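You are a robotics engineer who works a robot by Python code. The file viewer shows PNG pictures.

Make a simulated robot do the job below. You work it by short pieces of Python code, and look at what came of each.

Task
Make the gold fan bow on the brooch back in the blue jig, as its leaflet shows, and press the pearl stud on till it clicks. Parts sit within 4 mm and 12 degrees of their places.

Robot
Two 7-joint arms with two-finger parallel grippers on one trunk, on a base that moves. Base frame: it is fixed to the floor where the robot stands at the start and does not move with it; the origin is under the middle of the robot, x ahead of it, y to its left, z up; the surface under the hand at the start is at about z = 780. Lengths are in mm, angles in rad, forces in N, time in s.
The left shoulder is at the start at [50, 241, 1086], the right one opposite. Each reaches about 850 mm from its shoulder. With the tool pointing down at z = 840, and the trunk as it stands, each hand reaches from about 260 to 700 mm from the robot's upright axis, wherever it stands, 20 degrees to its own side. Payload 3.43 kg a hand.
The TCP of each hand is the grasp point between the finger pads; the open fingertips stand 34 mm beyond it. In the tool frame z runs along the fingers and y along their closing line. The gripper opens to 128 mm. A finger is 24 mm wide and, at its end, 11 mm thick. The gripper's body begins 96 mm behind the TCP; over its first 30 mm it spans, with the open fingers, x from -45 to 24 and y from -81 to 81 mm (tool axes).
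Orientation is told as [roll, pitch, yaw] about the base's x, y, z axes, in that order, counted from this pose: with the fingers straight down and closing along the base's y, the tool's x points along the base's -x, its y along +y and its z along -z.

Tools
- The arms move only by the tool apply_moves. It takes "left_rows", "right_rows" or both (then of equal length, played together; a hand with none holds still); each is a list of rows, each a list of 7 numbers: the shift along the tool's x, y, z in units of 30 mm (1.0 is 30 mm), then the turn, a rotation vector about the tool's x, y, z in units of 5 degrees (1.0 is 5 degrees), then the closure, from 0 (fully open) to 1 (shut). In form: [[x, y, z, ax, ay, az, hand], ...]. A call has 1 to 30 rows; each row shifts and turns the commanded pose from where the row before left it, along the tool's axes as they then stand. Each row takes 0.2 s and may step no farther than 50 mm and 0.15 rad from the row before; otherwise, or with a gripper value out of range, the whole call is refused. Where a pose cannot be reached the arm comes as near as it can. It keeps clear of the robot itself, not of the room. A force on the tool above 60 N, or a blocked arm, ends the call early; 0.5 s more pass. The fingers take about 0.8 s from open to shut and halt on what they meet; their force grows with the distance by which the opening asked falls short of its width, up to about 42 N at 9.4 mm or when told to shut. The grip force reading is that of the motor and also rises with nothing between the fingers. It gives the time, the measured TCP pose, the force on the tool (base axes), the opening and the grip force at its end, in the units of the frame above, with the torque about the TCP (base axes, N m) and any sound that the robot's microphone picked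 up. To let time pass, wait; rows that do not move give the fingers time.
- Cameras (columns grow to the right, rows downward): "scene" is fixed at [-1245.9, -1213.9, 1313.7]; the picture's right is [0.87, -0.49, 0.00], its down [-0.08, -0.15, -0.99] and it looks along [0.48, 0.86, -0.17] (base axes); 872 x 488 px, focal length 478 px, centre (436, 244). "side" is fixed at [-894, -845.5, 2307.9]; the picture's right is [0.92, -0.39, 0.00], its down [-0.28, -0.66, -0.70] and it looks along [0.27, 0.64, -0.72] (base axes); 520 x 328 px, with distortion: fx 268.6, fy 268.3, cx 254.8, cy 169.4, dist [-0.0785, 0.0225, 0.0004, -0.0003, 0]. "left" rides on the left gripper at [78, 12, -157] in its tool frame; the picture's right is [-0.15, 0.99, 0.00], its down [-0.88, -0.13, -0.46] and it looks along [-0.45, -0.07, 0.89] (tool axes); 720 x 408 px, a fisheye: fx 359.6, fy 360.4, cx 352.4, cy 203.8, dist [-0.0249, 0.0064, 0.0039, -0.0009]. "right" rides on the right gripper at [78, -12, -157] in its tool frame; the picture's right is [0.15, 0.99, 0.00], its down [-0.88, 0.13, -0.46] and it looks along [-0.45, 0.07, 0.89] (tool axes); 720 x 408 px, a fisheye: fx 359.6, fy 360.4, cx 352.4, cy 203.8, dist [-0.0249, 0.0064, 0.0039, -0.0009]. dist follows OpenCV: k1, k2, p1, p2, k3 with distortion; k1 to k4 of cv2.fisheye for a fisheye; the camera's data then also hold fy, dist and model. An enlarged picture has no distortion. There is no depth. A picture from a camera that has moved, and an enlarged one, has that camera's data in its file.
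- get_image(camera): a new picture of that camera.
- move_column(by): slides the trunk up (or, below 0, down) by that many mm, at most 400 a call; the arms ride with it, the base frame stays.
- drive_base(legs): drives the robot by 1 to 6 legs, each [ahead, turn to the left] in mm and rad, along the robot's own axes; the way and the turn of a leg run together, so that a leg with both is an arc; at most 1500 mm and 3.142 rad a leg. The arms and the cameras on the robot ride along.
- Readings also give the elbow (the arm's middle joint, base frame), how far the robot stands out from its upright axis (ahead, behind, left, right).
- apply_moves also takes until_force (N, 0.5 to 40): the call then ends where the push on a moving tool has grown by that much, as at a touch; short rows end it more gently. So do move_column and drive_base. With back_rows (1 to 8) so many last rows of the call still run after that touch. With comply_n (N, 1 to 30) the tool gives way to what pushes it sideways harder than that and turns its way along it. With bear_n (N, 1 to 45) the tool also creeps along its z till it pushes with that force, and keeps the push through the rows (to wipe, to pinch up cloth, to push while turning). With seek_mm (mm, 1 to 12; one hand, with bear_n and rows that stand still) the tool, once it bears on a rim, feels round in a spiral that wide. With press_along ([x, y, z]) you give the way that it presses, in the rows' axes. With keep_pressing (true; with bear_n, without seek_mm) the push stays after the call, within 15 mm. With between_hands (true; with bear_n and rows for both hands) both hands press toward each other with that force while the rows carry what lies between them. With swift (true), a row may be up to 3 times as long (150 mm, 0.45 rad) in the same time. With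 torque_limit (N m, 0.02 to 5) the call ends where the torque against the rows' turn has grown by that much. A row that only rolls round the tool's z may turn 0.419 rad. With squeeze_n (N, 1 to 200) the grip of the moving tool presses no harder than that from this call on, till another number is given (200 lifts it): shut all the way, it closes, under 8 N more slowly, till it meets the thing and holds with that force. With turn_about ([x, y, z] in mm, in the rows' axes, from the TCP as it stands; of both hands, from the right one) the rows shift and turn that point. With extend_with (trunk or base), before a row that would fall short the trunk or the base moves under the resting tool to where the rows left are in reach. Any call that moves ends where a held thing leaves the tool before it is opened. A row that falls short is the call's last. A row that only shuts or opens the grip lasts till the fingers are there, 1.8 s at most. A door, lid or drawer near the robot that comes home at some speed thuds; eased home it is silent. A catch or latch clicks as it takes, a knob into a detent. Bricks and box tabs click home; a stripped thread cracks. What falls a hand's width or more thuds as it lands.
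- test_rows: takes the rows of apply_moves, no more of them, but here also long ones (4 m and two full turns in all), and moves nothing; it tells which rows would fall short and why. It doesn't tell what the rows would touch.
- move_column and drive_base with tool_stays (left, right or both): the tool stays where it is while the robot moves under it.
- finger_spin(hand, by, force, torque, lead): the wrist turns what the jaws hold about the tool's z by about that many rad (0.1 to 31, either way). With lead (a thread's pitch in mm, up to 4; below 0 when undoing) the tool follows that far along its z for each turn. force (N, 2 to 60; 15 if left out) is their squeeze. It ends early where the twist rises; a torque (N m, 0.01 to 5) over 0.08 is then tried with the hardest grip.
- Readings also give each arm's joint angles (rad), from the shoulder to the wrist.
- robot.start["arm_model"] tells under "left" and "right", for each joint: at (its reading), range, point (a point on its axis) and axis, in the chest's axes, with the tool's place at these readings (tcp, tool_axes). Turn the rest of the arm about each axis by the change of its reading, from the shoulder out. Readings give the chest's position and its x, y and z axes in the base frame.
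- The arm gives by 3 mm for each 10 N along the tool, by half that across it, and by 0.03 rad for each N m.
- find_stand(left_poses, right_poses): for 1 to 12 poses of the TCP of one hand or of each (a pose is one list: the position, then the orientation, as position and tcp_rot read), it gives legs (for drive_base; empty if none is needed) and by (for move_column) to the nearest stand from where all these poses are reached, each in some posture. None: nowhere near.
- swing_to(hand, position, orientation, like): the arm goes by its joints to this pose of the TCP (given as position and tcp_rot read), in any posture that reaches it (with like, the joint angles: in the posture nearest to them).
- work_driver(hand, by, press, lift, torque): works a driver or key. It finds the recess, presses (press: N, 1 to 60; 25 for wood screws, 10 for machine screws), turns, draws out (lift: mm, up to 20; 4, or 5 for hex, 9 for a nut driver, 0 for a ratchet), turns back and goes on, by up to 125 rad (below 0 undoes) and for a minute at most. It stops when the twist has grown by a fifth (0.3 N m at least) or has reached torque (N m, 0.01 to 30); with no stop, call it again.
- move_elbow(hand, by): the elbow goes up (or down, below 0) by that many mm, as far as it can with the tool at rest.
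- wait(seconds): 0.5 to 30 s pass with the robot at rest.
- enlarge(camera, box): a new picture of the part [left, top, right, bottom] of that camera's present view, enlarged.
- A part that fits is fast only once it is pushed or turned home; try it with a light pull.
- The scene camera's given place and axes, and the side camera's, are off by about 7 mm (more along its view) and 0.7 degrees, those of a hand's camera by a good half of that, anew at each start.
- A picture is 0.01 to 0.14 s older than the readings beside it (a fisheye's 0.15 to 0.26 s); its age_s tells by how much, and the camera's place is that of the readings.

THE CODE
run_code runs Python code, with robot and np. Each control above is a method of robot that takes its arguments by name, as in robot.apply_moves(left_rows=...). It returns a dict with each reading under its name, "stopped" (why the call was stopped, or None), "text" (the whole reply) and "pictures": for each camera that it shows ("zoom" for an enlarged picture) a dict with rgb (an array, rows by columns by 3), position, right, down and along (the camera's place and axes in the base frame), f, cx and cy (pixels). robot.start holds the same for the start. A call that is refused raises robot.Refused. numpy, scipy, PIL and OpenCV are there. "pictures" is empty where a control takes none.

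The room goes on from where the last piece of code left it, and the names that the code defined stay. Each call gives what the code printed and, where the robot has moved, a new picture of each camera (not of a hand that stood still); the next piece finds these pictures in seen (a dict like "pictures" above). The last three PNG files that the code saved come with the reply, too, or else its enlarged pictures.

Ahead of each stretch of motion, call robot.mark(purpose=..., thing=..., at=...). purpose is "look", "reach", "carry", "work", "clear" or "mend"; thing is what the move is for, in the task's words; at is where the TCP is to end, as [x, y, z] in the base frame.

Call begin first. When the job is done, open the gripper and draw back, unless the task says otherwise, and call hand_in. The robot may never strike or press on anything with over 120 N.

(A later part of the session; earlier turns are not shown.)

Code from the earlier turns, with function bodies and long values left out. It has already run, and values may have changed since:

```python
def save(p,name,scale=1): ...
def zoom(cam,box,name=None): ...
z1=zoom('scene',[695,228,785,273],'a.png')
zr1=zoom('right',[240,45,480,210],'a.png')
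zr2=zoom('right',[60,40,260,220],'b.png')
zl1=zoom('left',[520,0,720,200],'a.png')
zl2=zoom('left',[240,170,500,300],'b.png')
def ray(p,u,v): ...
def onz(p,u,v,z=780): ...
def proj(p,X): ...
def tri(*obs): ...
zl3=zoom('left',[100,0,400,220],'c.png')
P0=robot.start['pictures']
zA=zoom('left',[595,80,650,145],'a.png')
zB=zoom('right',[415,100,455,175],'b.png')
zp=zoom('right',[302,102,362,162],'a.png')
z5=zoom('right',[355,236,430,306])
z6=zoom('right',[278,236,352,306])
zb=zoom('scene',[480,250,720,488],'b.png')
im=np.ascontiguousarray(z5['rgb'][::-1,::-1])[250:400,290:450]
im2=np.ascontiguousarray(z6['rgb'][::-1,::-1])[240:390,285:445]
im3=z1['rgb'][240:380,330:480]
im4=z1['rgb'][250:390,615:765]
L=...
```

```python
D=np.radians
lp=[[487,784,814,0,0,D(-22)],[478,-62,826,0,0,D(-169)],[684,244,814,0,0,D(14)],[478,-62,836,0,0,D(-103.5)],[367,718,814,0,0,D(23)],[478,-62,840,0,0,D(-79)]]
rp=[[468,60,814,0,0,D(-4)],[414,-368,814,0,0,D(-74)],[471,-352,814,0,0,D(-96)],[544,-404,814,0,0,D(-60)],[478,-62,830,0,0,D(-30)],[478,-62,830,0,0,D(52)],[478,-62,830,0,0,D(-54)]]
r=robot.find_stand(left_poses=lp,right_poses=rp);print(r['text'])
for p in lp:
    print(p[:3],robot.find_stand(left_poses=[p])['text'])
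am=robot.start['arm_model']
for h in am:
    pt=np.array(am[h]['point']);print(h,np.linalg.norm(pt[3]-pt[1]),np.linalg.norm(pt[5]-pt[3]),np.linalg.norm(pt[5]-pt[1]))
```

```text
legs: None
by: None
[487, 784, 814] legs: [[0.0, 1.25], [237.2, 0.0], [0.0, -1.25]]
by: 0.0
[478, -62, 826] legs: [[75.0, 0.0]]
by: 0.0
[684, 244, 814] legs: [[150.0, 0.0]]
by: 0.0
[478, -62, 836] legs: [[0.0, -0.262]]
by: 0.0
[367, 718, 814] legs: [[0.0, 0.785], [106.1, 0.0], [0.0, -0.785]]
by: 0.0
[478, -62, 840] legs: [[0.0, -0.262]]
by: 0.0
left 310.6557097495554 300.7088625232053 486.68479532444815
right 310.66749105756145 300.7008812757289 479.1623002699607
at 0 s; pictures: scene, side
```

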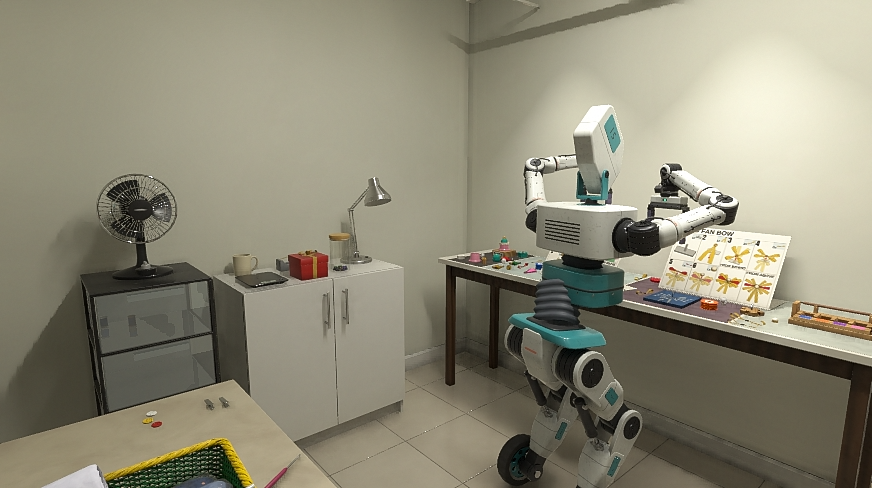

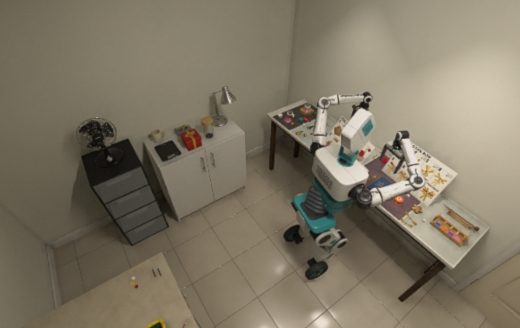

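```python
def ony(p,u,v,y):
    o,d=ray(p,u,v); return o+d*(y-o[1])/d[1]
zsd=zoom('side',[280,150,390,290],'a.png')
for y in (-150,-190):
    print('hip',ony(zb,420,255,y),'thigh front',ony(zb,483,290,y),'knee',ony(zb,500,365,y),ony(zb,523,360,y),'plate',ony(zb,447,185,y))
for y in (-100,-140):
    print('waist',ony(zb,486,60,y),ony(zb,482,105,y))
print('table apron', onz(zb,700,170,780), ony(zb,700,178,onz(zb,700,170,780)[1]), ony(zb,700,207,onz(zb,700,170,780)[1]))
print('knee R', tri((zb,500,365),(zl3,150,120)), 'knees', onz(zl3,215,175,420),onz(zl3,420,135,420))
from scipy.spatial.transform import Rotation as Rot
from scipy.optimize import least_squares
def fk(h,q):
    m=am[h];R=np.eye(3);t=np.zeros(3);pts=[]
    for i in range(7):
        a=np.array(m['axis'][i],float);a/=np.linalg.norm(a);p=np.array(m['point'][i])
        pts.append(R@p+t)
        Ri=Rot.from_rotvec(a*(q[i]-m['at'][i])).as_matrix()
        t=R@(p-Ri@p)+t;R=R@Ri
    return R@np.array(m['tcp'])+t,R@np.array(m['tool_axes']).T,np.array(pts)
R0=np.diag([-1.,1,-1])
def Rof(rpy): return Rot.from_euler('xyz',rpy).as_matrix()@R0
def Ryaw(deg): return Rof([0,0,D(deg)])
def ik(h,pos,R,base,q0,w=3.0):
    bx,by,bh,bz=base
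    Rb=Rot.from_euler('z',bh).as_matrix();o=np.array([bx,by,bz])
    p=Rb.T@(np.array(pos)-o);Rt=Rb.T@R
    rg=np.array(am[h]['range'])
    def f(q):
        P,Rr,_=fk(h,q)
        return np.r_[P-p,200*Rot.from_matrix(Rr@Rt.T).as_rotvec(),w*(q-q0)]
    s=least_squares(f,np.clip(q0,rg[:,0]+.031,rg[:,1]-.031),bounds=(rg[:,0]+.03,rg[:,1]-.03))
    P,Rr,pts=fk(h,s.x)
    return s.x,np.linalg.norm(s.fun[:6]),pts@Rb.T+o
def trace(h,wps,base,q,n=8):
    prev=wps[0]
    for wp in wps[1:]:
        worst=0
        for t in np.linspace(0,1,n+1)[1:]:
            x=np.array(prev)*(1-t)+np.array(wp)*t
            q,e,pts=ik(h,x[:3],Ryaw(x[3]),base,q);worst=max(worst,e)
        print(h,wp,'err %.1f %.1f'%(e,worst),q,'elbow',pts[3].round())
        prev=wp
    return q
base=(115,115,D(3),1166)
ql=np.array(am['left']['at']);qr=np.array(am['right']['at'])
trace('left',[[552,470,1183,0],[487,784,1100,-22],[487,784,814,-22],[487,700,1120,-22],[478,-20,1120,-169],[478,-62,826,-169],[478,-62,1120,-169],[684,244,1120,-166],[684,244,814,-166],[684,244,1120,-166],[478,-62,1120,-103],[478,-62,836,-103],[478,-62,1120,-103],[367,718,1120,23],[367,718,814,23],[367,718,1120,23],[478,-62,1120,-79],[478,-62,836,-79]],base,ql)
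trace('right',[[555,92,1131,0],[414,-368,900,-74],[414,-368,814,-74],[478,-62,830,-30],[468,60,814,-4],[478,-62,830,52],[471,-352,814,-96],[478,-62,830,-54],[544,-404,814,-60],[478,-62,830,-54]],base,qr)
```

```text
hip [ -46.05 -150.    604.4 ] thigh front [ 115.35 -150.    502.5 ] knee [ 175.64 -150.    342.78] [ 238.86 -150.    334.27] plate [   7.66 -150.    715.3 ]
hip [ -91.16 -190.    631.06] thigh front [  64.17 -190.    533.  ] knee [ 122.2  -190.    379.29] [ 183.04 -190.    371.09] plate [ -39.47 -190.    737.8 ]
waist [ 144.39 -100.    899.94] [ 142.1  -100.    819.55]
waist [  94.46 -140.    914.8 ] [  92.26 -140.    837.3 ]
table apron [ 260.68 -411.14  780.  ] [ 263.1  -411.14  766.64] [ 271.97 -411.14  717.71]
knee R (array([ 138.62, -178.34,  368.43]), [0.53, 0.53]) knees [ 210.48 -100.54  420.  ] [208.23 139.27 420.  ]
left [487, 784, 1100, -22] err 0.0 0.0 [-0.58  2.02  0.55  0.89  1.91 -1.74 -0.84] elbow [ 231.  638. 1277.]
left [487, 784, 814, -22] err 0.5 0.5 [-1.12  2.05  0.2   1.01  2.4  -0.95 -0.94] elbow [ 279.  638. 1212.]
left [487, 700, 1120, -22] err 0.0 0.0 [-0.23  2.33 -0.09  1.27  2.38 -1.49 -0.72] elbow [ 208.  589. 1367.]
left [478, -20, 1120, -169] err 174.1 174.1 [-1.1   2.54  1.57  2.11  2.   -0.99 -1.48] elbow [ 381.  531. 1286.]
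left [478, -62, 826, -169] err 260.5 260.5 [-1.12  2.54  0.95  2.28  1.54 -0.46 -1.38] elbow [ 386.  534. 1270.]
left [478, -62, 1120, -169] err 203.8 246.1 [-1.12  2.54  1.56  2.13  1.97 -0.89 -1.46] elbow [ 383.  531. 1281.]
left [684, 244, 1120, -166] err 78.6 180.2 [-1.12  2.54  1.45  1.48  1.91 -1.44 -2.07] elbow [ 384.  531. 1279.]
left [684, 244, 814, -166] err 128.1 128.1 [-1.12  2.54  0.71  1.77  1.83 -0.59 -2.01] elbow [ 386.  537. 1266.]
left [684, 244, 1120, -166] err 78.6 111.6 [-1.12  2.54  1.45  1.48  1.91 -1.44 -2.07] elbow [ 384.  531. 1279.]
left [478, -62, 1120, -103] err 203.8 203.8 [-1.12  2.54  1.56  2.13  1.97 -0.89 -0.31] elbow [ 383.  531. 1281.]
left [478, -62, 836, -103] err 256.4 256.4 [-1.12  2.54  0.97  2.28  1.56 -0.48 -0.24] elbow [ 386.  534. 1270.]
left [478, -62, 1120, -103] err 203.8 243.0 [-1.12  2.54  1.56  2.13  1.97 -0.89 -0.31] elbow [ 383.  531. 1281.]
left [367, 718, 1120, 23] err 0.0 134.7 [ 0.63  1.94 -0.35  1.57  1.88 -1.87  0.22] elbow [  90.  647. 1262.]
left [367, 718, 814, 23] err 0.0 0.0 [ 0.6   1.78 -1.16  1.69  1.7  -1.01  0.27] elbow [ 117.  664. 1208.]
left [367, 718, 1120, 23] err 0.0 0.0 [ 0.56  2.01 -0.37  1.57  1.95 -1.8   0.19] elbow [  86.  639. 1282.]
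left [478, -62, 1120, -79] err 203.8 203.8 [-1.12  2.54  1.56  2.13  1.97 -0.89  0.11] elbow [ 383.  531. 1281.]
left [478, -62, 836, -79] err 256.4 256.4 [-1.12  2.54  0.97  2.28  1.56 -0.48  0.18] elbow [ 386.  534. 1270.]
right [414, -368, 900, -74] err 0.0 0.0 [ 1.39  1.87 -1.53  2.09 -1.59  1.43 -1.58] elbow [ 123. -429. 1180.]
right [414, -368, 814, -74] err 0.0 0.0 [ 1.28  1.78 -1.73  2.02 -1.71  1.15 -1.54] elbow [ 149. -432. 1176.]
right [478, -62, 830, -30] err 0.0 0.0 [ 1.35  0.91 -1.68  2.16 -1.85  1.41 -1.28] elbow [ 390. -345. 1119.]
right [468, 60, 814, -4] err 0.0 0.0 [ 1.34  0.49 -1.71  2.   -1.87  1.43 -1.47] elbow [ 458. -237. 1097.]
right [478, -62, 830, 52] err 0.0 0.0 [ 1.46  0.9  -1.81  2.16 -1.81  1.34 -2.7 ] elbow [ 396. -342. 1138.]
right [471, -352, 814, -96] err 0.0 0.0 [ 1.41  1.6  -1.79  1.89 -1.69  1.2  -1.1 ] elbow [ 203. -433. 1160.]
right [478, -62, 830, -54] err 0.0 0.0 [ 1.42  0.9  -1.77  2.16 -1.82  1.37 -0.85] elbow [ 394. -343. 1132.]
right [544, -404, 814, -60] err 0.0 0.0 [ 1.42  1.41 -1.77  1.49 -1.57  1.22 -1.96] elbow [ 262. -422. 1152.]
right [478, -62, 830, -54] err 0.0 0.0 [ 1.42  0.9  -1.76  2.16 -1.83  1.37 -0.85] elbow [ 394. -343. 1130.]
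at 0 s; pictures: a.png
```

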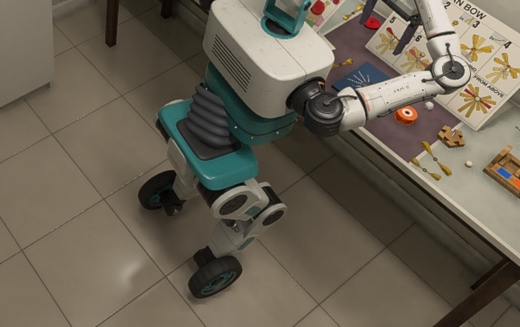

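```python
def rows_from(p0,Rstart,poses,hands):
    rows=[];p=np.array(p0,float);R=Rstart
    for (pp,RR),g in zip(poses,hands):
        s=R.T@(np.array(pp)-p)/30;rv=Rot.from_matrix(R.T@RR).as_rotvec()/D(5)
        rows.append([float(x) for x in (*s,*rv,g)]);p=np.array(pp,float);R=RR
    return rows
def rel(wp,base):
    Rb=Rot.from_euler('z',base[2]).as_matrix()
    return Rb.T@(np.array(wp[:3])-[base[0],base[1],base[3]-1086.6]),Ryaw(wp[3]-np.degrees(base[2]))
base=(112,118,D(-3),1166)
W=[[487,784,1100,-22],[487,784,814,-22],[487,700,1120,-22],[480,340,1120,-95],[478,-20,1120,-169],[478,-62,826,-169]]
rows=rows_from(robot.start['left_position'],Ryaw(0),[rel(w,base) for w in W],[0]*len(W))
print(robot.test_rows(left_rows=rows)['text'])
W=[[380,680,1150,-15],[487,784,900,-22],[487,784,814,-22],[487,700,1120,-22],[480,340,1120,-95],[478,-20,1120,-169],[478,-62,826,-169]]
rows=rows_from(robot.start['left_position'],Ryaw(0),[rel(w,base) for w in W],[0]*len(W))
print(robot.test_rows(left_rows=rows)['text'])
for p in lp:
    pp,_=rel([*p[:3],0],base)
    print(p[:3],robot.find_stand(left_poses=[[*map(float,pp),0,0,p[5]-base[2]]])['text'])
for p in rp:
    pp,_=rel([*p[:3],0],base)
    print(p[:3],robot.find_stand(right_poses=[[*map(float,pp),0,0,p[5]-base[2]]])['text'])
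qn=np.array([2.0,1.1,-2.0,1.0,2.0,-1.2,-0.9])
for i in range(3): qn,e,pts=ik('left',[487,784,900],Ryaw(-22),base,qn)
print(qn,e)
trace('left',[[487,784,900,-22],[487,784,814,-22],[487,700,1120,-22],[478,340,1120,-95],[478,-20,1120,-169],[478,-62,826,-169],[478,-62,1120,-169],[684,244,1120,-166],[684,244,814,-166],[684,244,1120,-166],[478,-62,1120,-103],[478,-62,836,-103],[478,-62,1120,-103],[367,718,1120,23],[367,718,814,23],[367,718,1120,23],[478,-62,1120,-79],[478,-62,836,-79]],base,qn)
```

```text
left hand would fall short: row 5, 6 (row 5: joint 2 at its end (1 is at the shoulder); short by 229.0 mm and 0.82 rad; the last pose is in reach with the trunk moved by -50.0 mm; with extend_with the robot looks for a place from which the rows are in reach)
left hand would fall short: row 4, 6, 7 (row 4: joint 6 at its end (1 is at the shoulder); short by 64.0 mm and 0.0 rad; another posture of the arm reaches the last pose; with extend_with the robot looks for a place from which the rows are in reach)
[487, 784, 814] legs: [[0.0, -1.571], [-75.0, 0.0], [0.0, 1.571]]
by: 0.0
[478, -62, 826] legs: [[75.0, 0.0]]
by: 0.0
[684, 244, 814] legs: [[75.0, 0.0]]
by: 0.0
[478, -62, 836] legs: [[0.0, -1.571], [75.0, 0.0], [0.0, 1.571]]
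by: 0.0
[367, 718, 814] legs: []
by: 0.0
[478, -62, 840] legs: [[75.0, 0.0]]
by: 0.0
[468, 60, 814] legs: []
by: 0.0
[414, -368, 814] legs: []
by: 0.0
[471, -352, 814] legs: []
by: 0.0
[544, -404, 814] legs: []
by: -100.0
[478, -62, 830] legs: []
by: 0.0
[478, -62, 830] legs: []
by: 0.0
[478, -62, 830] legs: []
by: 0.0
[ 1.95  1.56 -2.06  1.17  1.62 -1.47 -0.73] 2.798945900713103e-07
left [487, 784, 814, -22] err 0.0 0.0 [ 1.75  1.48 -2.21  1.09  1.81 -1.17 -0.77] elbow [ 237.  660. 1162.]
left [487, 700, 1120, -22] err 7.7 7.7 [ 2.92  1.37 -2.54  1.32  1.68 -1.98 -0.48] elbow [ 222.  656. 1233.]
left [478, 340, 1120, -95] err 0.0 10.1 [ 2.66  0.88 -2.22  2.02  2.24 -1.56 -0.69] elbow [ 295.  579. 1346.]
left [478, -20, 1120, -169] err 0.0 0.0 [ 2.25 -0.17 -1.76  1.24  2.3  -1.54 -1.56] elbow [ 408.  273. 1353.]
left [478, -62, 826, -169] err 0.1 0.1 [ 1.66 -0.37 -2.04  1.19  1.85 -1.14 -1.41] elbow [ 449.  212. 1182.]
left [478, -62, 1120, -169] err 0.0 0.0 [ 2.13 -0.31 -1.62  1.03  2.15 -1.66 -1.54] elbow [ 413.  229. 1320.]
left [684, 244, 1120, -166] err 0.0 0.0 [ 2.02  0.33 -1.78  1.    1.96 -1.76 -2.18] elbow [ 450.  422. 1293.]
left [684, 244, 814, -166] err 0.0 0.0 [ 1.55  0.37 -1.95  1.15  1.72 -1.21 -2.09] elbow [ 475.  434. 1153.]
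left [684, 244, 1120, -166] err 0.0 0.0 [ 2.02  0.33 -1.78  1.    1.96 -1.76 -2.18] elbow [ 450.  422. 1293.]
left [478, -62, 1120, -103] err 0.0 0.0 [ 2.23 -0.32 -1.75  1.03  2.3  -1.58 -0.45] elbow [ 398.  227. 1339.]
left [478, -62, 836, -103] err 0.0 0.0 [ 1.69 -0.37 -2.04  1.21  1.89 -1.14 -0.26] elbow [ 449.  212. 1192.]
left [478, -62, 1120, -103] err 0.0 0.0 [ 2.15 -0.31 -1.64  1.03  2.17 -1.65 -0.4 ] elbow [ 411.  229. 1322.]
left [367, 718, 1120, 23] err 118.3 118.3 [ 2.88  1.4  -2.54  1.11  1.61 -1.98  0.08] elbow [ 223.  658. 1223.]
left [367, 718, 814, 23] err 0.0 109.7 [ 1.96  2.03 -2.15  1.73  1.36 -1.39  0.22] elbow [  81.  647. 1109.]
left [367, 718, 1120, 23] err 0.1 0.1 [ 1.06  1.97 -0.68  1.61  1.8  -1.98  0.22] elbow [ 101.  650. 1233.]
left [478, -62, 1120, -79] err 180.7 180.7 [-1.12  2.54  1.56  2.08  1.97 -0.97  0.17] elbow [ 422.  504. 1281.]
left [478, -62, 836, -79] err 231.5 231.5 [-1.12  2.54  0.95  2.25  1.57 -0.5   0.24] elbow [ 426.  507. 1270.]
at 0 s; pictures: scene, side
```

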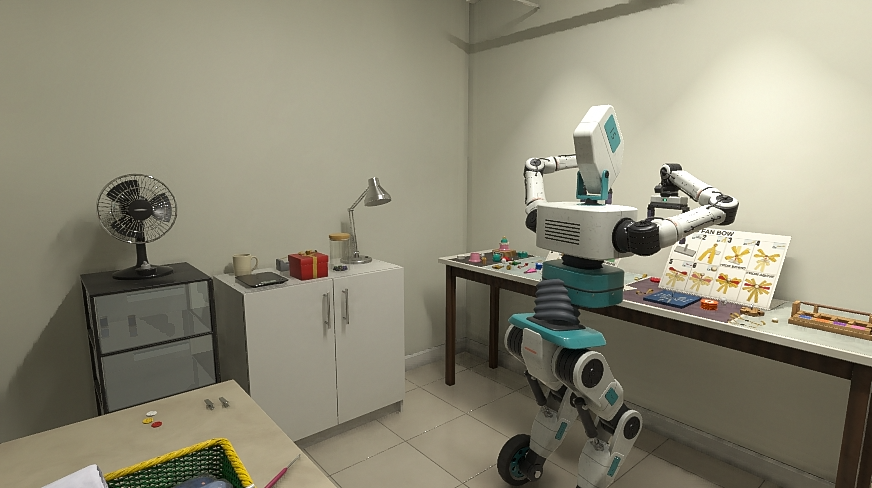

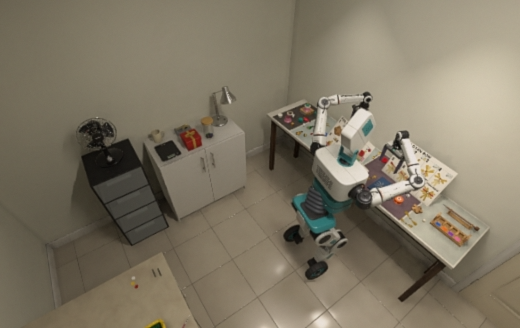

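```python
base=(125,120,D(-12),1196)
def world(base,p): return Rot.from_euler('z',base[2]).as_matrix()@p+np.array([base[0],base[1],base[3]])
def swing_sim(h,q0,q1,base,n=8):
    Rb=Rot.from_euler('z',base[2]).as_matrix()
    for t in np.linspace(0,1,n+1):
        P,R,pts=fk(h,q0*(1-t)+q1*t);print('  ',round(t,2),world(base,P).round(),'z',(Rb@R)[:,2],'elbow',world(base,pts[3]).round())
for seed in ([1.6,1.8,-1.7,1.1,1.6,-1.4,-0.8],[1.2,1.8,-1.3,1.1,1.7,-1.4,-0.8]):
    qn=np.array(seed)
    for i in range(3): qn,e,pts=ik('left',[487,784,930],Ryaw(-22),base,qn)
    print(qn,e);swing_sim('left',ql,qn,base)
qn=np.array([1.6,1.8,-1.7,1.1,1.6,-1.4,-0.8])
trace('left',[[487,784,930,-22],[487,784,814,-22],[487,700,1000,-22],[487,600,1110,-40],[478,340,1110,-95],[478,-20,1110,-169],[478,-62,826,-169],[478,-62,1110,-169],[684,244,1110,-166],[684,244,814,-166],[684,244,1110,-166],[478,-62,1110,-103],[478,-62,836,-103],[478,-62,1110,-103],[520,340,1110,-40],[450,690,1110,23],[367,718,814,23],[450,690,1110,23],[520,340,1110,-40],[478,-62,1110,-79],[478,-62,836,-79]],base,qn)
trace('right',[[545,-16,1161,-12],[414,-368,900,-74],[414,-368,814,-74],[478,-62,830,-30],[468,60,814,-4],[478,-62,830,52],[471,-352,814,-96],[478,-62,830,-54],[544,-404,814,-60],[478,-62,830,-54]],base,qr)
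```

```text
[ 1.58  1.87 -1.68  1.29  1.59 -1.48 -0.76] 3.657082591079576e-08
   0.0 [ 640.  350. 1212.] z [-0. -0. -1.] elbow [ 390.  510. 1401.]
   0.12 [ 643.  462. 1241.] z [ 0.12  0.07 -0.99] elbow [ 337.  541. 1409.]
   0.25 [ 619.  572. 1250.] z [ 0.18  0.13 -0.98] elbow [ 287.  571. 1400.]
   0.38 [ 578.  666. 1233.] z [ 0.2   0.15 -0.97] elbow [ 245.  597. 1377.]
   0.5 [ 534.  736. 1188.] z [ 0.18  0.13 -0.97] elbow [ 213.  619. 1343.]
   0.62 [ 500.  779. 1124.] z [ 0.15  0.09 -0.98] elbow [ 195.  636. 1302.]
   0.75 [ 481.  797. 1052.] z [ 0.11  0.05 -0.99] elbow [ 190.  648. 1260.]
   0.88 [477. 795. 985.] z [ 0.05  0.01 -1.  ] elbow [ 198.  654. 1223.]
   1.0 [487. 784. 930.] z [-0. -0. -1.] elbow [ 216.  656. 1193.]
[ 1.16  1.87 -1.44  1.29  1.76 -1.35 -0.77] 5.0527519044929635e-08
   0.0 [ 640.  350. 1212.] z [-0. -0. -1.] elbow [ 390.  510. 1401.]
   0.12 [ 648.  448. 1227.] z [ 0.1   0.05 -0.99] elbow [ 348.  538. 1406.]
   0.25 [ 635.  545. 1229.] z [ 0.15  0.08 -0.98] elbow [ 308.  565. 1399.]
   0.38 [ 608.  632. 1211.] z [ 0.17  0.1  -0.98] elbow [ 273.  590. 1381.]
   0.5 [ 573.  702. 1174.] z [ 0.17  0.1  -0.98] elbow [ 244.  611. 1356.]
   0.62 [ 539.  751. 1120.] z [ 0.14  0.08 -0.99] elbow [ 225.  628. 1324.]
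   0.75 [ 512.  778. 1056.] z [ 0.1   0.05 -0.99] elbow [ 215.  641. 1290.]
   0.88 [495. 788. 990.] z [ 0.05  0.02 -1.  ] elbow [ 214.  650. 1257.]
   1.0 [487. 784. 930.] z [-0. -0. -1.] elbow [ 223.  655. 1227.]
left [487, 784, 814, -22] err 0.0 0.0 [ 1.54  1.74 -2.08  1.16  1.81 -1.08 -0.82] elbow [ 253.  655. 1188.]
left [487, 700, 1000, -22] err 0.0 0.0 [ 1.58  1.95 -1.45  1.65  1.58 -1.7  -0.47] elbow [ 192.  654. 1197.]
left [487, 600, 1110, -40] err 0.0 0.0 [ 1.36  1.87 -0.92  1.87  1.77 -1.98 -0.43] elbow [ 218.  655. 1224.]
left [478, 340, 1110, -95] err 0.0 0.3 [-0.08  2.16  0.45  2.27  2.23 -1.44 -0.64] elbow [ 308.  587. 1372.]
left [478, -20, 1110, -169] err 113.1 113.1 [-1.12  2.54  1.53  2.06  1.97 -1.17 -1.28] elbow [ 492.  452. 1311.]
left [478, -62, 826, -169] err 208.8 208.8 [-1.12  2.54  0.83  2.23  1.52 -0.49 -1.2 ] elbow [ 496.  456. 1298.]
left [478, -62, 1110, -169] err 141.8 192.7 [-1.12  2.54  1.5   2.07  1.95 -1.05 -1.28] elbow [ 492.  452. 1310.]
left [684, 244, 1110, -166] err 0.0 115.6 [-1.12  2.48  1.35  1.39  1.91 -1.69 -1.98] elbow [ 488.  468. 1303.]
left [684, 244, 814, -166] err 58.8 58.8 [-1.12  2.54  0.49  1.71  1.93 -0.6  -1.94] elbow [ 496.  460. 1293.]
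left [684, 244, 1110, -166] err 0.0 39.0 [-0.94  2.54  1.05  1.39  2.09 -1.55 -2.05] elbow [ 473.  458. 1343.]
left [478, -62, 1110, -103] err 141.8 141.8 [-1.12  2.54  1.5   2.07  1.95 -1.05 -0.13] elbow [ 492.  452. 1310.]
left [478, -62, 836, -103] err 204.0 204.0 [-1.12  2.54  0.85  2.23  1.53 -0.5  -0.05] elbow [ 496.  456. 1298.]
left [478, -62, 1110, -103] err 141.8 189.1 [-1.12  2.54  1.5   2.07  1.95 -1.05 -0.13] elbow [ 492.  452. 1310.]
left [520, 340, 1110, -40] err 0.0 107.5 [-1.03  1.94  1.5   2.13  1.97 -1.83  0.48] elbow [ 392.  598. 1261.]
left [450, 690, 1110, 23] err 49.9 49.9 [-1.12  1.09  1.75  1.81  1.49 -1.98  0.32] elbow [ 170.  647. 1144.]
left [367, 718, 814, 23] err 0.0 31.7 [-1.07  0.75  1.05  1.74  1.19 -1.48  0.07] elbow [  91.  603. 1084.]
left [450, 690, 1110, 23] err 49.9 49.9 [-1.12  1.09  1.75  1.81  1.49 -1.98  0.32] elbow [ 170.  647. 1144.]
left [520, 340, 1110, -40] err 0.0 47.6 [-1.05  1.94  1.52  2.13  1.97 -1.84  0.48] elbow [ 393.  598. 1259.]
left [478, -62, 1110, -79] err 141.8 141.8 [-1.12  2.54  1.5   2.07  1.95 -1.05  0.29] elbow [ 492.  452. 1310.]
left [478, -62, 836, -79] err 204.0 204.0 [-1.12  2.54  0.85  2.23  1.53 -0.5   0.36] elbow [ 496.  456. 1298.]
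right [414, -368, 900, -74] err 0.0 0.0 [ 1.29  1.42 -1.46  1.92 -1.67  1.43 -1.55] elbow [ 124. -437. 1180.]
right [414, -368, 814, -74] err 0.0 0.0 [ 1.15  1.34 -1.56  1.82 -1.77  1.21 -1.54] elbow [ 142. -434. 1160.]
right [478, -62, 830, -30] err 0.0 0.0 [ 1.23  0.57 -1.61  1.92 -1.91  1.46 -1.46] elbow [ 343. -328. 1106.]
right [468, 60, 814, -4] err 0.0 0.0 [ 1.22  0.21 -1.68  1.77 -1.94  1.46 -1.68] elbow [ 397. -229. 1089.]
right [478, -62, 830, 52] err 0.0 0.0 [ 1.37  0.56 -1.77  1.92 -1.84  1.35 -2.85] elbow [ 354. -327. 1137.]
right [471, -352, 814, -96] err 0.0 0.0 [ 1.24  1.16 -1.62  1.67 -1.74  1.24 -1.14] elbow [ 197. -425. 1150.]
right [478, -62, 830, -54] err 0.0 0.0 [ 1.29  0.57 -1.67  1.92 -1.89  1.42 -1.02] elbow [ 347. -328. 1118.]
right [544, -404, 814, -60] err 0.0 0.0 [ 1.29  0.95 -1.6   1.21 -1.63  1.27 -2.03] elbow [ 257. -401. 1141.]
right [478, -62, 830, -54] err 0.0 0.0 [ 1.28  0.57 -1.66  1.92 -1.89  1.43 -1.02] elbow [ 346. -328. 1116.]
at 0 s; pictures: none, as the robot has not moved
```

```python
ft={}
ft['lL']=zoom('left',[210,155,280,225]);ft['lR']=zoom('left',[440,125,510,195])
ft['rL']=zoom('right',[195,120,265,190]);ft['rR']=zoom('right',[440,155,510,225])
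save(np.hstack([ft['lL']['rgb'],ft['lR']['rgb']]),'a.png')
save(np.hstack([ft['rL']['rgb'],ft['rR']['rgb']]),'b.png')
for k,p in ft.items():
    h='left' if k[0]=='l' else 'right'
    T=np.array(robot.start[h+'_position']);R=Rof(robot.start[h+'_tcp_rot']);s=-1 if k[1]=='L' else 1
    print(k,p['f'],[proj(p,T+R@np.array([x,s*64,34])).round() for x in (12,0,-12)], R.T@(p['position']-T), (R.T@np.array([p['right'],p['down'],p['along']]).T).T.round(4).tolist())
```

```text
lL 2685.9 [array([336., 197.]), array([381., 340.]), array([423., 476.])] [  75.58   11.63 -156.44] [[-0.1451, 0.9894, 0.0005], [-0.8815, -0.1289, -0.4543], [-0.4494, -0.0663, 0.8909]]
lR 2685.9 [array([224., 202.]), array([224., 358.]), array([225., 505.])] [  75.58   11.63 -156.44] [[-0.1451, 0.9894, 0.0005], [-0.8815, -0.1289, -0.4543], [-0.4494, -0.0663, 0.8909]]
rL 2685.9 [array([483., 281.]), array([483., 435.]), array([483., 580.])] [  78.97  -10.88 -156.61] [[0.144, 0.9895, -0.0017], [-0.8808, 0.1274, -0.456], [-0.4511, 0.0672, 0.89]]
rR 2685.9 [array([229., 230.]), array([185., 371.]), array([144., 506.])] [  78.97  -10.88 -156.61] [[0.144, 0.9895, -0.0017], [-0.8808, 0.1274, -0.456], [-0.4511, 0.0672, 0.89]]
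at 0 s; pictures: a.png, b.png
```

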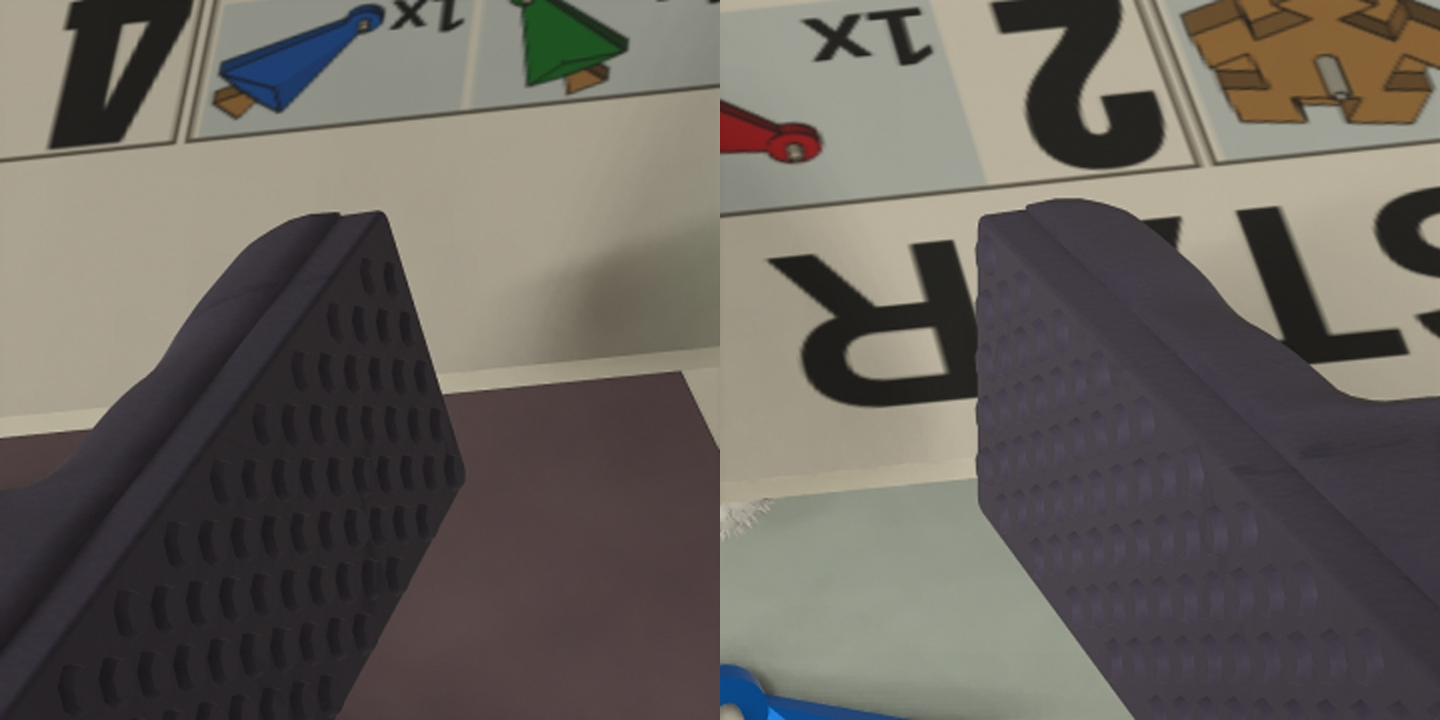

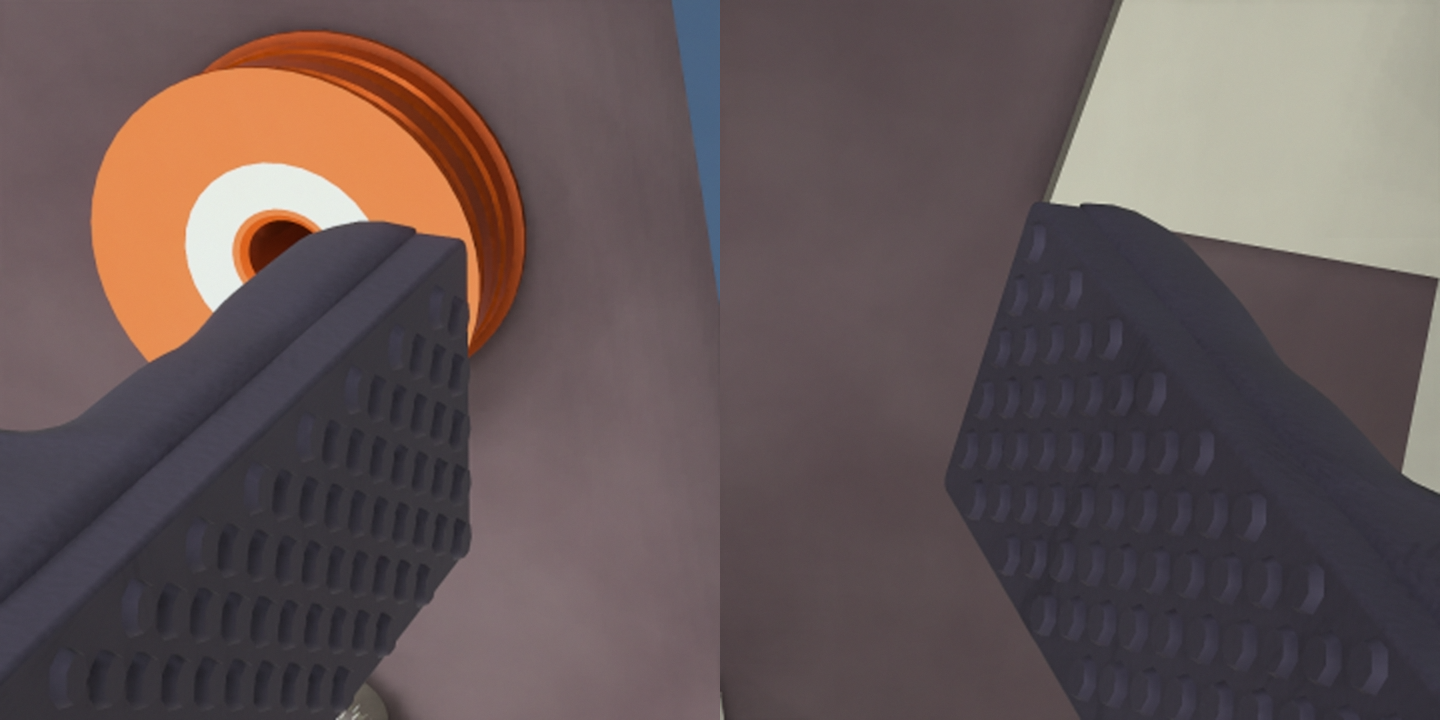

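```python
def nomcam(h):
    s=1 if h=='left' else -1
    al=np.array([-0.4502,-0.0666*s,0.8904]);al/=np.linalg.norm(al)
    ri=np.cross([0,0,-1],al);ri/=np.linalg.norm(ri)
    if ri[1]<0: ri=-ri
    dn=np.cross(al,ri)
    return np.array([78.,12*s,-157]),np.array([ri,dn,al]).T
def nrm(p,u,v): return np.array([(u-p['cx'])/p['f'],(v-p['cy'])/p['f']])
fo={'left':[('lL',(384,210),(12,-64,34)),('lL',(467,478),(-12,-64,34)),('lR',(260,215),(12,64,34)),('lR',(258,506),(-12,64,34))],
    'right':[('rL',(466,240),(12,-64,34)),('rL',(466,556),(-12,-64,34)),('rR',(312,201),(12,64,34)),('rR',(224,486),(-12,64,34))]}
CAM={}
for h in fo:
    t0,Rc0=nomcam(h)
    def f(x):
        Rc=Rot.from_rotvec(x[3:]).as_matrix()@Rc0;r=[]
        for k,uv,X in fo[h]:
            c=Rc.T@(np.array(X)-t0-x[:3]);r+=list((c[:2]/c[2]-nrm(ft[k],*uv))*2686/2)
        return np.r_[r,x[3:]/0.006]
    s=least_squares(f,np.zeros(6));print(h,s.x[:3],Rc0.T@s.x[:3],np.degrees(s.x[3:]),s.fun)
    CAM[h]=(t0+s.x[:3],Rot.from_rotvec(s.x[3:]).as_matrix()@Rc0)
print(nomcam('left')[1].T.round(4).tolist(),P0['left']['position'])
def fixcam(p,h,T,R):
    q=dict(p);t,Rc=CAM[h];q['position']=np.array(T)+R@t;M=R@Rc
    q['right'],q['down'],q['along']=M[:,0],M[:,1],M[:,2];return q
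TL=np.array([456.2,331.7,1102.8]);TR=np.array([438.1,-44.9,1051.4])
fl=lambda p:fixcam(p,'left',TL,Ryaw(0));fr=lambda p:fixcam(p,'right',TR,Ryaw(0))
print('jig corner',tri((fl(zl3),149,360),(fr(zr1),456,162)),'tail line',tri((fl(zl3),88,395),(fr(zr1),311,183)),tri((fl(zl3),49,411),(fr(zr1),220,187)),tri((fl(zl3),105,560),(fr(zr1),212,486)))
print('star TR',tri((fl(zl3),116,607),(fr(P0['right']),597,264)),'BR',tri((fl(zl3),296,222),(fr(P0['right']),513,27)))
print('tails',onz(fl(zA),386,244,783),'red',onz(fl(zl1),312,487,783),'longA',onz(fl(zl2),218,375,783))
print('post',onz(fr(zr1),281,397,792),'shortA',onz(fr(zB),328,364,783),'shortB',onz(fr(zr2),289,225,783),'longB',onz(fr(zr2),344,346,783),'pearl',onz(fr(zr2),275,463,783))
```

```text
left [ 0.91 -3.6  -0.12] [-3.7  -0.28 -0.28] [-0.09 -0.46 -0.02] [-0.19 -1.89  0.92  1.84 -0.55 -1.93 -0.11  2.18 -0.27 -1.34 -0.06]
right [-5.18 -0.41 10.29] [-1.16 -0.17 11.46] [-0.17 -0.15  0.33] [-0.28 -0.71  0.82  0.69  1.12 -1.8  -1.73  1.97 -0.5  -0.45  0.95]
[[-0.1463, 0.9892, 0.0], [-0.8808, -0.1303, -0.4551], [-0.4502, -0.0666, 0.8904]] [ 379.6  343.5 1259.4]
jig corner (array([381.74,  -5.89, 786.2 ]), [0.88, 0.88]) tail line (array([397.56, -61.38, 787.18]), [1.19, 1.19]) (array([404.11, -97.02, 786.27]), [1.14, 1.14]) (array([514.76, -86.8 , 821.24]), [0.97, 0.97])
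star TR (array([ 465.51,  121.76, 1042.5 ]), [0.77, 0.77]) BR (array([316.17, 130.12, 783.05]), [0.3, 0.3])
tails [489.21 782.55 783.  ] red [368.89 716.1  783.  ] longA [686.96 240.42 783.  ]
post [482.43 -63.08 792.  ] shortA [472.39  56.93 783.  ] shortB [ 418.41 -361.04  783.  ] longB [ 473.95 -345.93  783.  ] pearl [ 545.19 -397.07  783.  ]
at 0 s; pictures: none, as the robot has not moved
```

```python
robot.mark(purpose='reach',thing='gold ribbon tails',at=[489,783,815])
r=robot.move_column(by=110);print(r['text'])
if r['stopped'] is None:
    r=robot.drive_base(legs=[[0,float(D(44))],[173,0],[0,float(D(-56))]]);print(r['text'])
S=r
```

```text
t: 1.9
left_position: [455.8, 331.8, 1211.9]
left_tcp_rot: [0.001, -0.002, 0.001]
left_ft_force: [-0.2, -0.2, -0.4]
left_torque: [0.03, -0.02, -0.03]
left_opening: 128.1
left_grip_force: 0.0
left_joint angles: [-0.497, 2.419, 0.717, 1.431, 2.285, -1.684, 0.41]
left_elbow: [176.7, 435.1, 1401.3]
right_position: [438.1, -45.0, 1159.7]
right_tcp_rot: [-0.001, 0.001, 0.001]
right_ft_force: [0.0, 0.6, 0.9]
right_torque: [0.01, 0.02, 0.0]
right_opening: 127.9
right_grip_force: 0.1
right_joint angles: [1.815, 0.264, -1.248, 1.473, -1.354, 1.97, -1.848]
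right_elbow: [345.7, -305.9, 1278.8]
trunk travel left (down, up): [-368.0, 34.0]
robot x, y, heading: [0.0, 0.9, 0.004]
stands out: [502.0, 280.0, 509.0, 371.0]
chest position: [0.2, 0.5, 1195.4]
chest axes: [[1.0, 0.0, -0.0002], [0.0, 1.0, 0.0], [0.0002, 0.0, 1.0]]
t: 9.9
left_position: [209.8, 658.6, 1213.3]
left_tcp_rot: [0.001, 0.0, 0.761]
left_ft_force: [1.0, 0.0, 0.4]
left_torque: [0.0, -0.02, -0.02]
left_opening: 128.1
left_grip_force: 0.0
left_joint angles: [-0.496, 2.419, 0.717, 1.431, 2.285, -1.686, 0.41]
left_elbow: [-64.3, 541.0, 1401.2]
right_position: [455.7, 373.6, 1160.9]
right_tcp_rot: [-0.001, 0.0, 0.763]
right_ft_force: [-0.1, 0.6, 0.0]
right_torque: [0.02, 0.01, 0.0]
right_opening: 127.9
right_grip_force: 0.1
right_joint angles: [1.817, 0.264, -1.248, 1.471, -1.354, 1.97, -1.85]
right_elbow: [565.8, 119.1, 1278.2]
trunk travel left (down, up): [-368.0, 33.0]
robot x, y, heading: [107.9, 103.4, 0.765]
stands out: [501.0, 280.0, 509.0, 371.0]
chest position: [108.2, 102.6, 1195.7]
chest axes: [[0.7234, 0.6904, 0.0], [-0.6904, 0.7234, 0.0], [0.0, 0.0, 1.0]]
stops so far: 1
stopped in leg 2: the robot was blocked (the scanner: something stands in the base's way); the commanded pose is now the measured one
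at 10 s; pictures: scene, right, left, side
```

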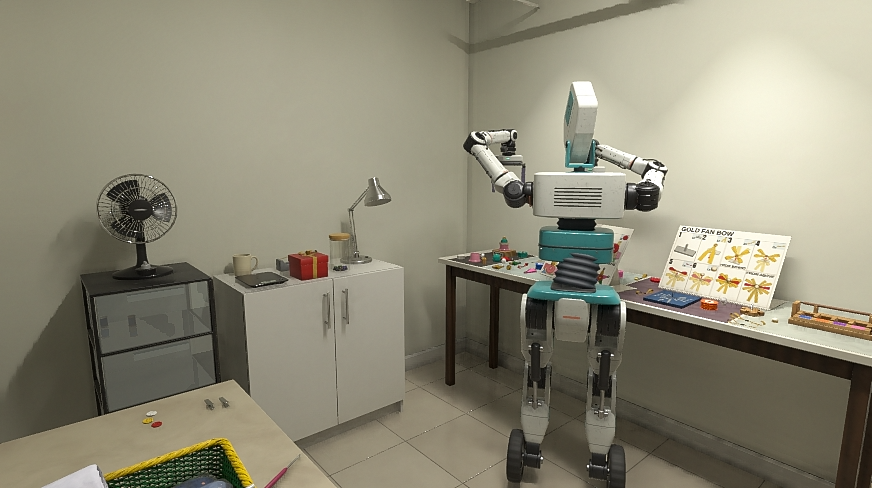

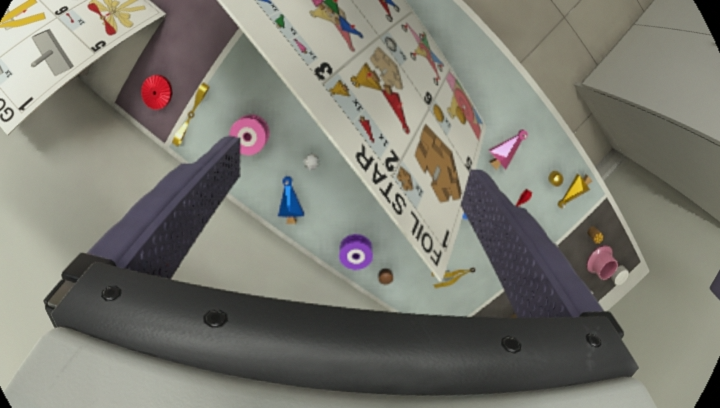

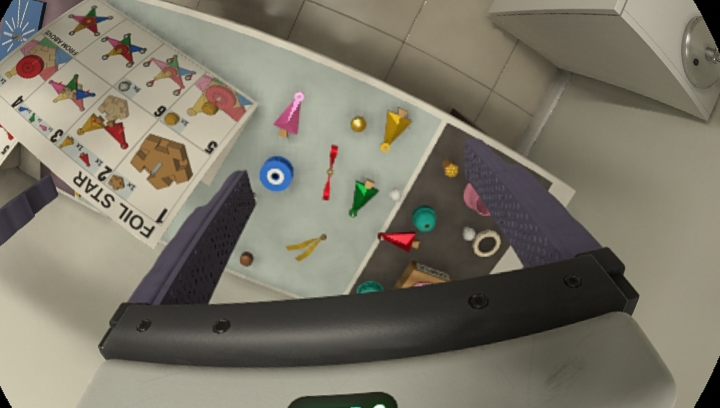

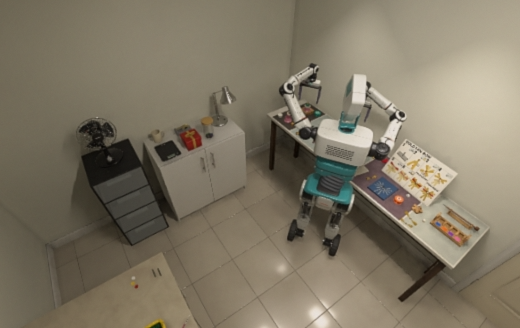

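```python
def tcp_est(S,h):
    T1=np.array(S[h+'_position']);R1=Rof(S[h+'_tcp_rot'])
    return T1,R1
def hz(h,box,name=None,S_=None):
    S_=S_ or S
    p=zoom(h,box,name);T,R=tcp_est(S_,h);q=fixcam(p,h,T,R);q['raw']={k:p[k] for k in ('position','right','down','along')};q['T']=T;q['R']=R;q['h']=h;return q
v1=hz('left',[250,110,410,280],'a.png')
v2=hz('right',[130,60,330,230],'b.png')
v3=zoom('scene',[560,240,700,350],'c.png')
base=(108,103,D(-12),1196)
qn=np.array([1.8,1.7,-1.9,1.1,1.6,-1.4,-0.8])
for i in range(3): qn,e,pts=ik('left',[489,783,900],Ryaw(-22),base,qn)
print(qn,e);swing_sim('left',ql,qn,base)
trace('left',[[489,783,900,-22],[489,783,814,-22],[560,720,950,-22],[620,640,1110,-40],[580,340,1110,-95],[482,-20,1110,-169],[482,-62,826,-169]],base,qn)
```

```text
[ 1.78  1.78 -1.92  1.12  1.6  -1.42 -0.83] 1.3800856275409005e-08
   0.0 [ 623.  333. 1212.] z [-0. -0. -1.] elbow [ 373.  493. 1401.]
   0.12 [ 628.  458. 1245.] z [ 0.14  0.06 -0.99] elbow [ 316.  528. 1408.]
   0.25 [ 600.  579. 1252.] z [ 0.21  0.1  -0.97] elbow [ 262.  561. 1395.]
   0.38 [ 554.  680. 1224.] z [ 0.23  0.11 -0.97] elbow [ 220.  589. 1364.]
   0.5 [ 509.  751. 1165.] z [ 0.22  0.08 -0.97] elbow [ 192.  611. 1323.]
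   0.62 [ 478.  788. 1088.] z [ 0.18  0.04 -0.98] elbow [ 180.  627. 1278.]
   0.75 [ 467.  797. 1009.] z [ 0.12 -0.01 -0.99] elbow [ 185.  636. 1235.]
   0.88 [472. 791. 944.] z [ 0.06 -0.03 -1.  ] elbow [ 203.  639. 1201.]
   1.0 [489. 783. 900.] z [-0. -0. -1.] elbow [ 229.  638. 1180.]
left [489, 783, 814, -22] err 0.0 0.0 [ 1.69  1.65 -2.26  1.    1.9  -1.09 -0.9 ] elbow [ 264.  634. 1182.]
left [560, 720, 950, -22] err 0.0 0.0 [ 1.87  1.64 -1.87  1.19  1.56 -1.56 -0.61] elbow [ 272.  632. 1190.]
left [620, 640, 1110, -40] err 0.0 0.0 [ 2.08  1.36 -1.69  1.12  1.5  -1.95 -0.75] elbow [ 343.  605. 1235.]
left [580, 340, 1110, -95] err 0.0 0.0 [ 2.02  1.12 -1.64  1.84  1.85 -1.84 -0.7 ] elbow [ 399.  564. 1261.]
left [482, -20, 1110, -169] err 0.0 0.0 [ 1.92  0.1  -1.5   1.53  1.92 -1.69 -1.28] elbow [ 494.  278. 1304.]
left [482, -62, 826, -169] err 0.0 0.0 [ 1.46 -0.08 -1.88  1.38  1.51 -1.26 -1.26] elbow [ 497.  223. 1156.]
at 10 s; pictures: a.png, b.png, c.png
```

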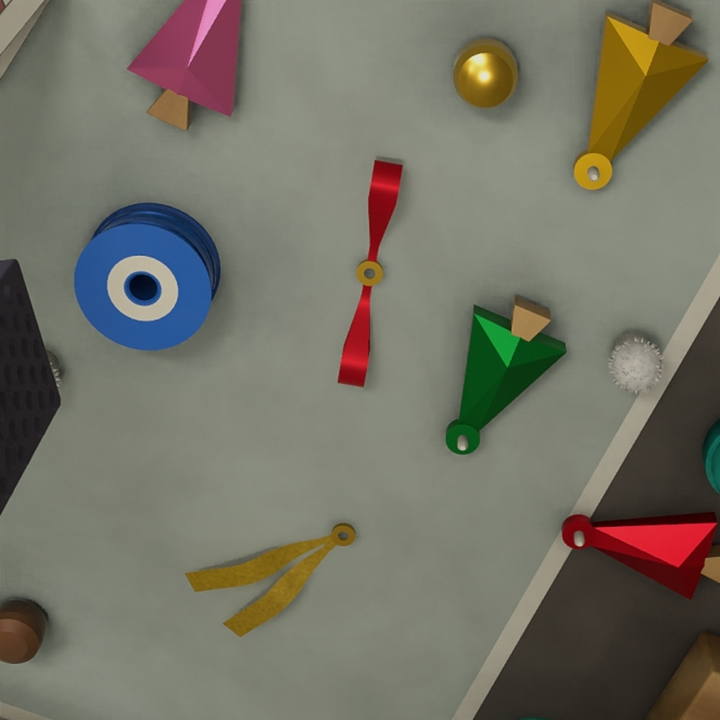

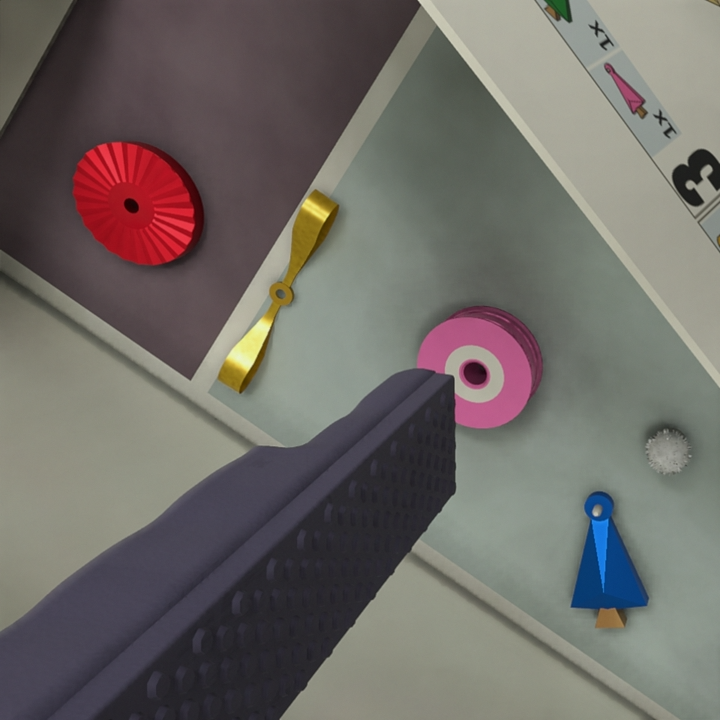

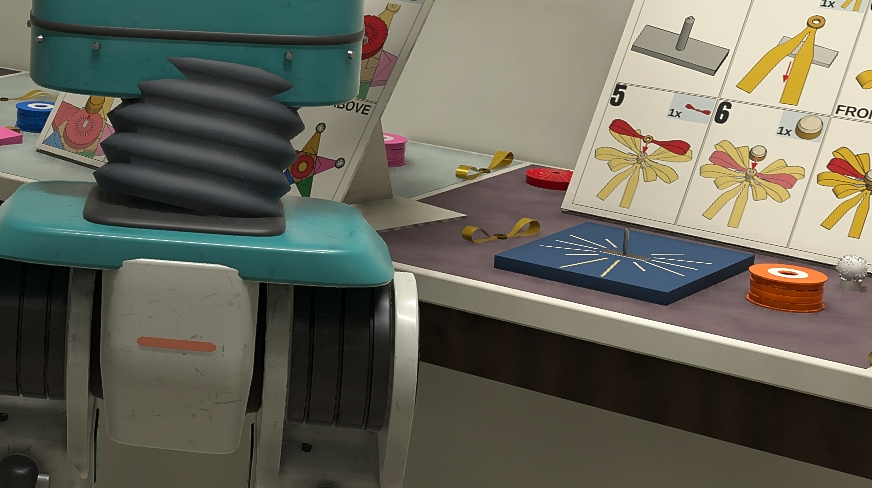

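```python
def ang(A,B): d=np.array(A)-np.array(B);return round(float(np.degrees(np.arctan2(d[1],d[0]))),1)
t=onz(v1,343,535,783);e1=onz(v1,189,582,781);e2=onz(v1,232,631,781);print('tails',t,e1,e2,ang((e1+e2)/2,t))
t=onz(v1,369,273,783);e1=onz(v1,389,161,793);e2=onz(v1,351,385,793);print('red',t,e1,e2,ang(e2,e1),np.linalg.norm(e1-e2))
t=onz(v2,281,294,783);e1=onz(v2,327,197,793);e2=onz(v2,229,386,793);print('longA',t,e1,e2,ang(e2,e1),np.linalg.norm(e1-e2))
print(tri((v1,343,535),(fl(zA),386,244)),tri((v1,369,273),(fl(zl1),312,487)),tri((v2,281,294),(fl(zl2),218,375)))
pl=fixcam(seen['left'],'left',*tcp_est(S,'left'));pr=fixcam(seen['right'],'right',*tcp_est(S,'right'))
print('star TL',tri((pl,152,247),(pr,440,283),(fl(zl1),313,673)))
sc=zoom('scene',[655,220,800,315])
print('fan TL',tri((pr,7,134),(seen['scene'],681,225)))
print('back edge',onz(v2,0,270,780),onz(v2,680,719,780))
r=robot.drive_base(legs=[[0,float(D(-12)-0.765)]]);print(r['text']);S=r
```

```text
tails [487.72 785.67 783.  ] [555.17 739.41 781.  ] [568.44 771.97 781.  ] -22.0
red [367.39 720.76 783.  ] [317.21 697.98 793.  ] [413.26 742.17 793.  ] 24.7 105.72886626137804
longA [681.43 243.91 783.  ] [622.33 229.24 793.  ] [735.39 259.07 793.  ] 14.8 116.93126634318345
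(array([490.4 , 787.05, 778.23]), [0.08, 0.08]) (array([369.24, 721.62, 776.62]), [0.6, 0.6]) (array([659.44, 249.47, 825.56]), [0.19, 0.19])
star TL (array([ 480.96,  540.18, 1043.97]), [2.0, 1.5, 0.98])
fan TL (array([ 756.13,  106.66, 1032.11]), [2.29, 2.29])
back edge [785.48 147.49 780.  ] [696.12 571.6  780.  ]
t: 12.9
left_position: [623.4, 330.9, 1213.6]
left_tcp_rot: [-0.001, 0.0, -0.216]
left_ft_force: [-0.3, 1.2, 0.1]
left_torque: [-0.01, -0.04, -0.01]
left_opening: 128.1
left_grip_force: 0.0
left_joint angles: [-0.496, 2.419, 0.717, 1.433, 2.285, -1.686, 0.41]
left_elbow: [375.4, 492.8, 1401.1]
right_position: [524.8, -33.8, 1161.2]
right_tcp_rot: [0.001, 0.0, -0.215]
right_ft_force: [0.3, 0.5, 0.0]
right_torque: [-0.01, 0.0, 0.0]
right_opening: 127.9
right_grip_force: 0.0
right_joint angles: [1.817, 0.265, -1.248, 1.475, -1.354, 1.97, -1.848]
right_elbow: [377.6, -267.7, 1272.9]
trunk travel left (down, up): [-368.0, 33.0]
robot x, y, heading: [108.9, 105.5, -0.213]
stands out: [500.0, 280.0, 510.0, 371.0]
chest position: [108.2, 102.9, 1195.7]
chest axes: [[0.9772, -0.2125, 0.0002], [0.2125, 0.9772, -0.0003], [-0.0001, 0.0003, 1.0]]
stops so far: 1
at 13 s; pictures: scene, right, left, side, 059_zoom.png
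```

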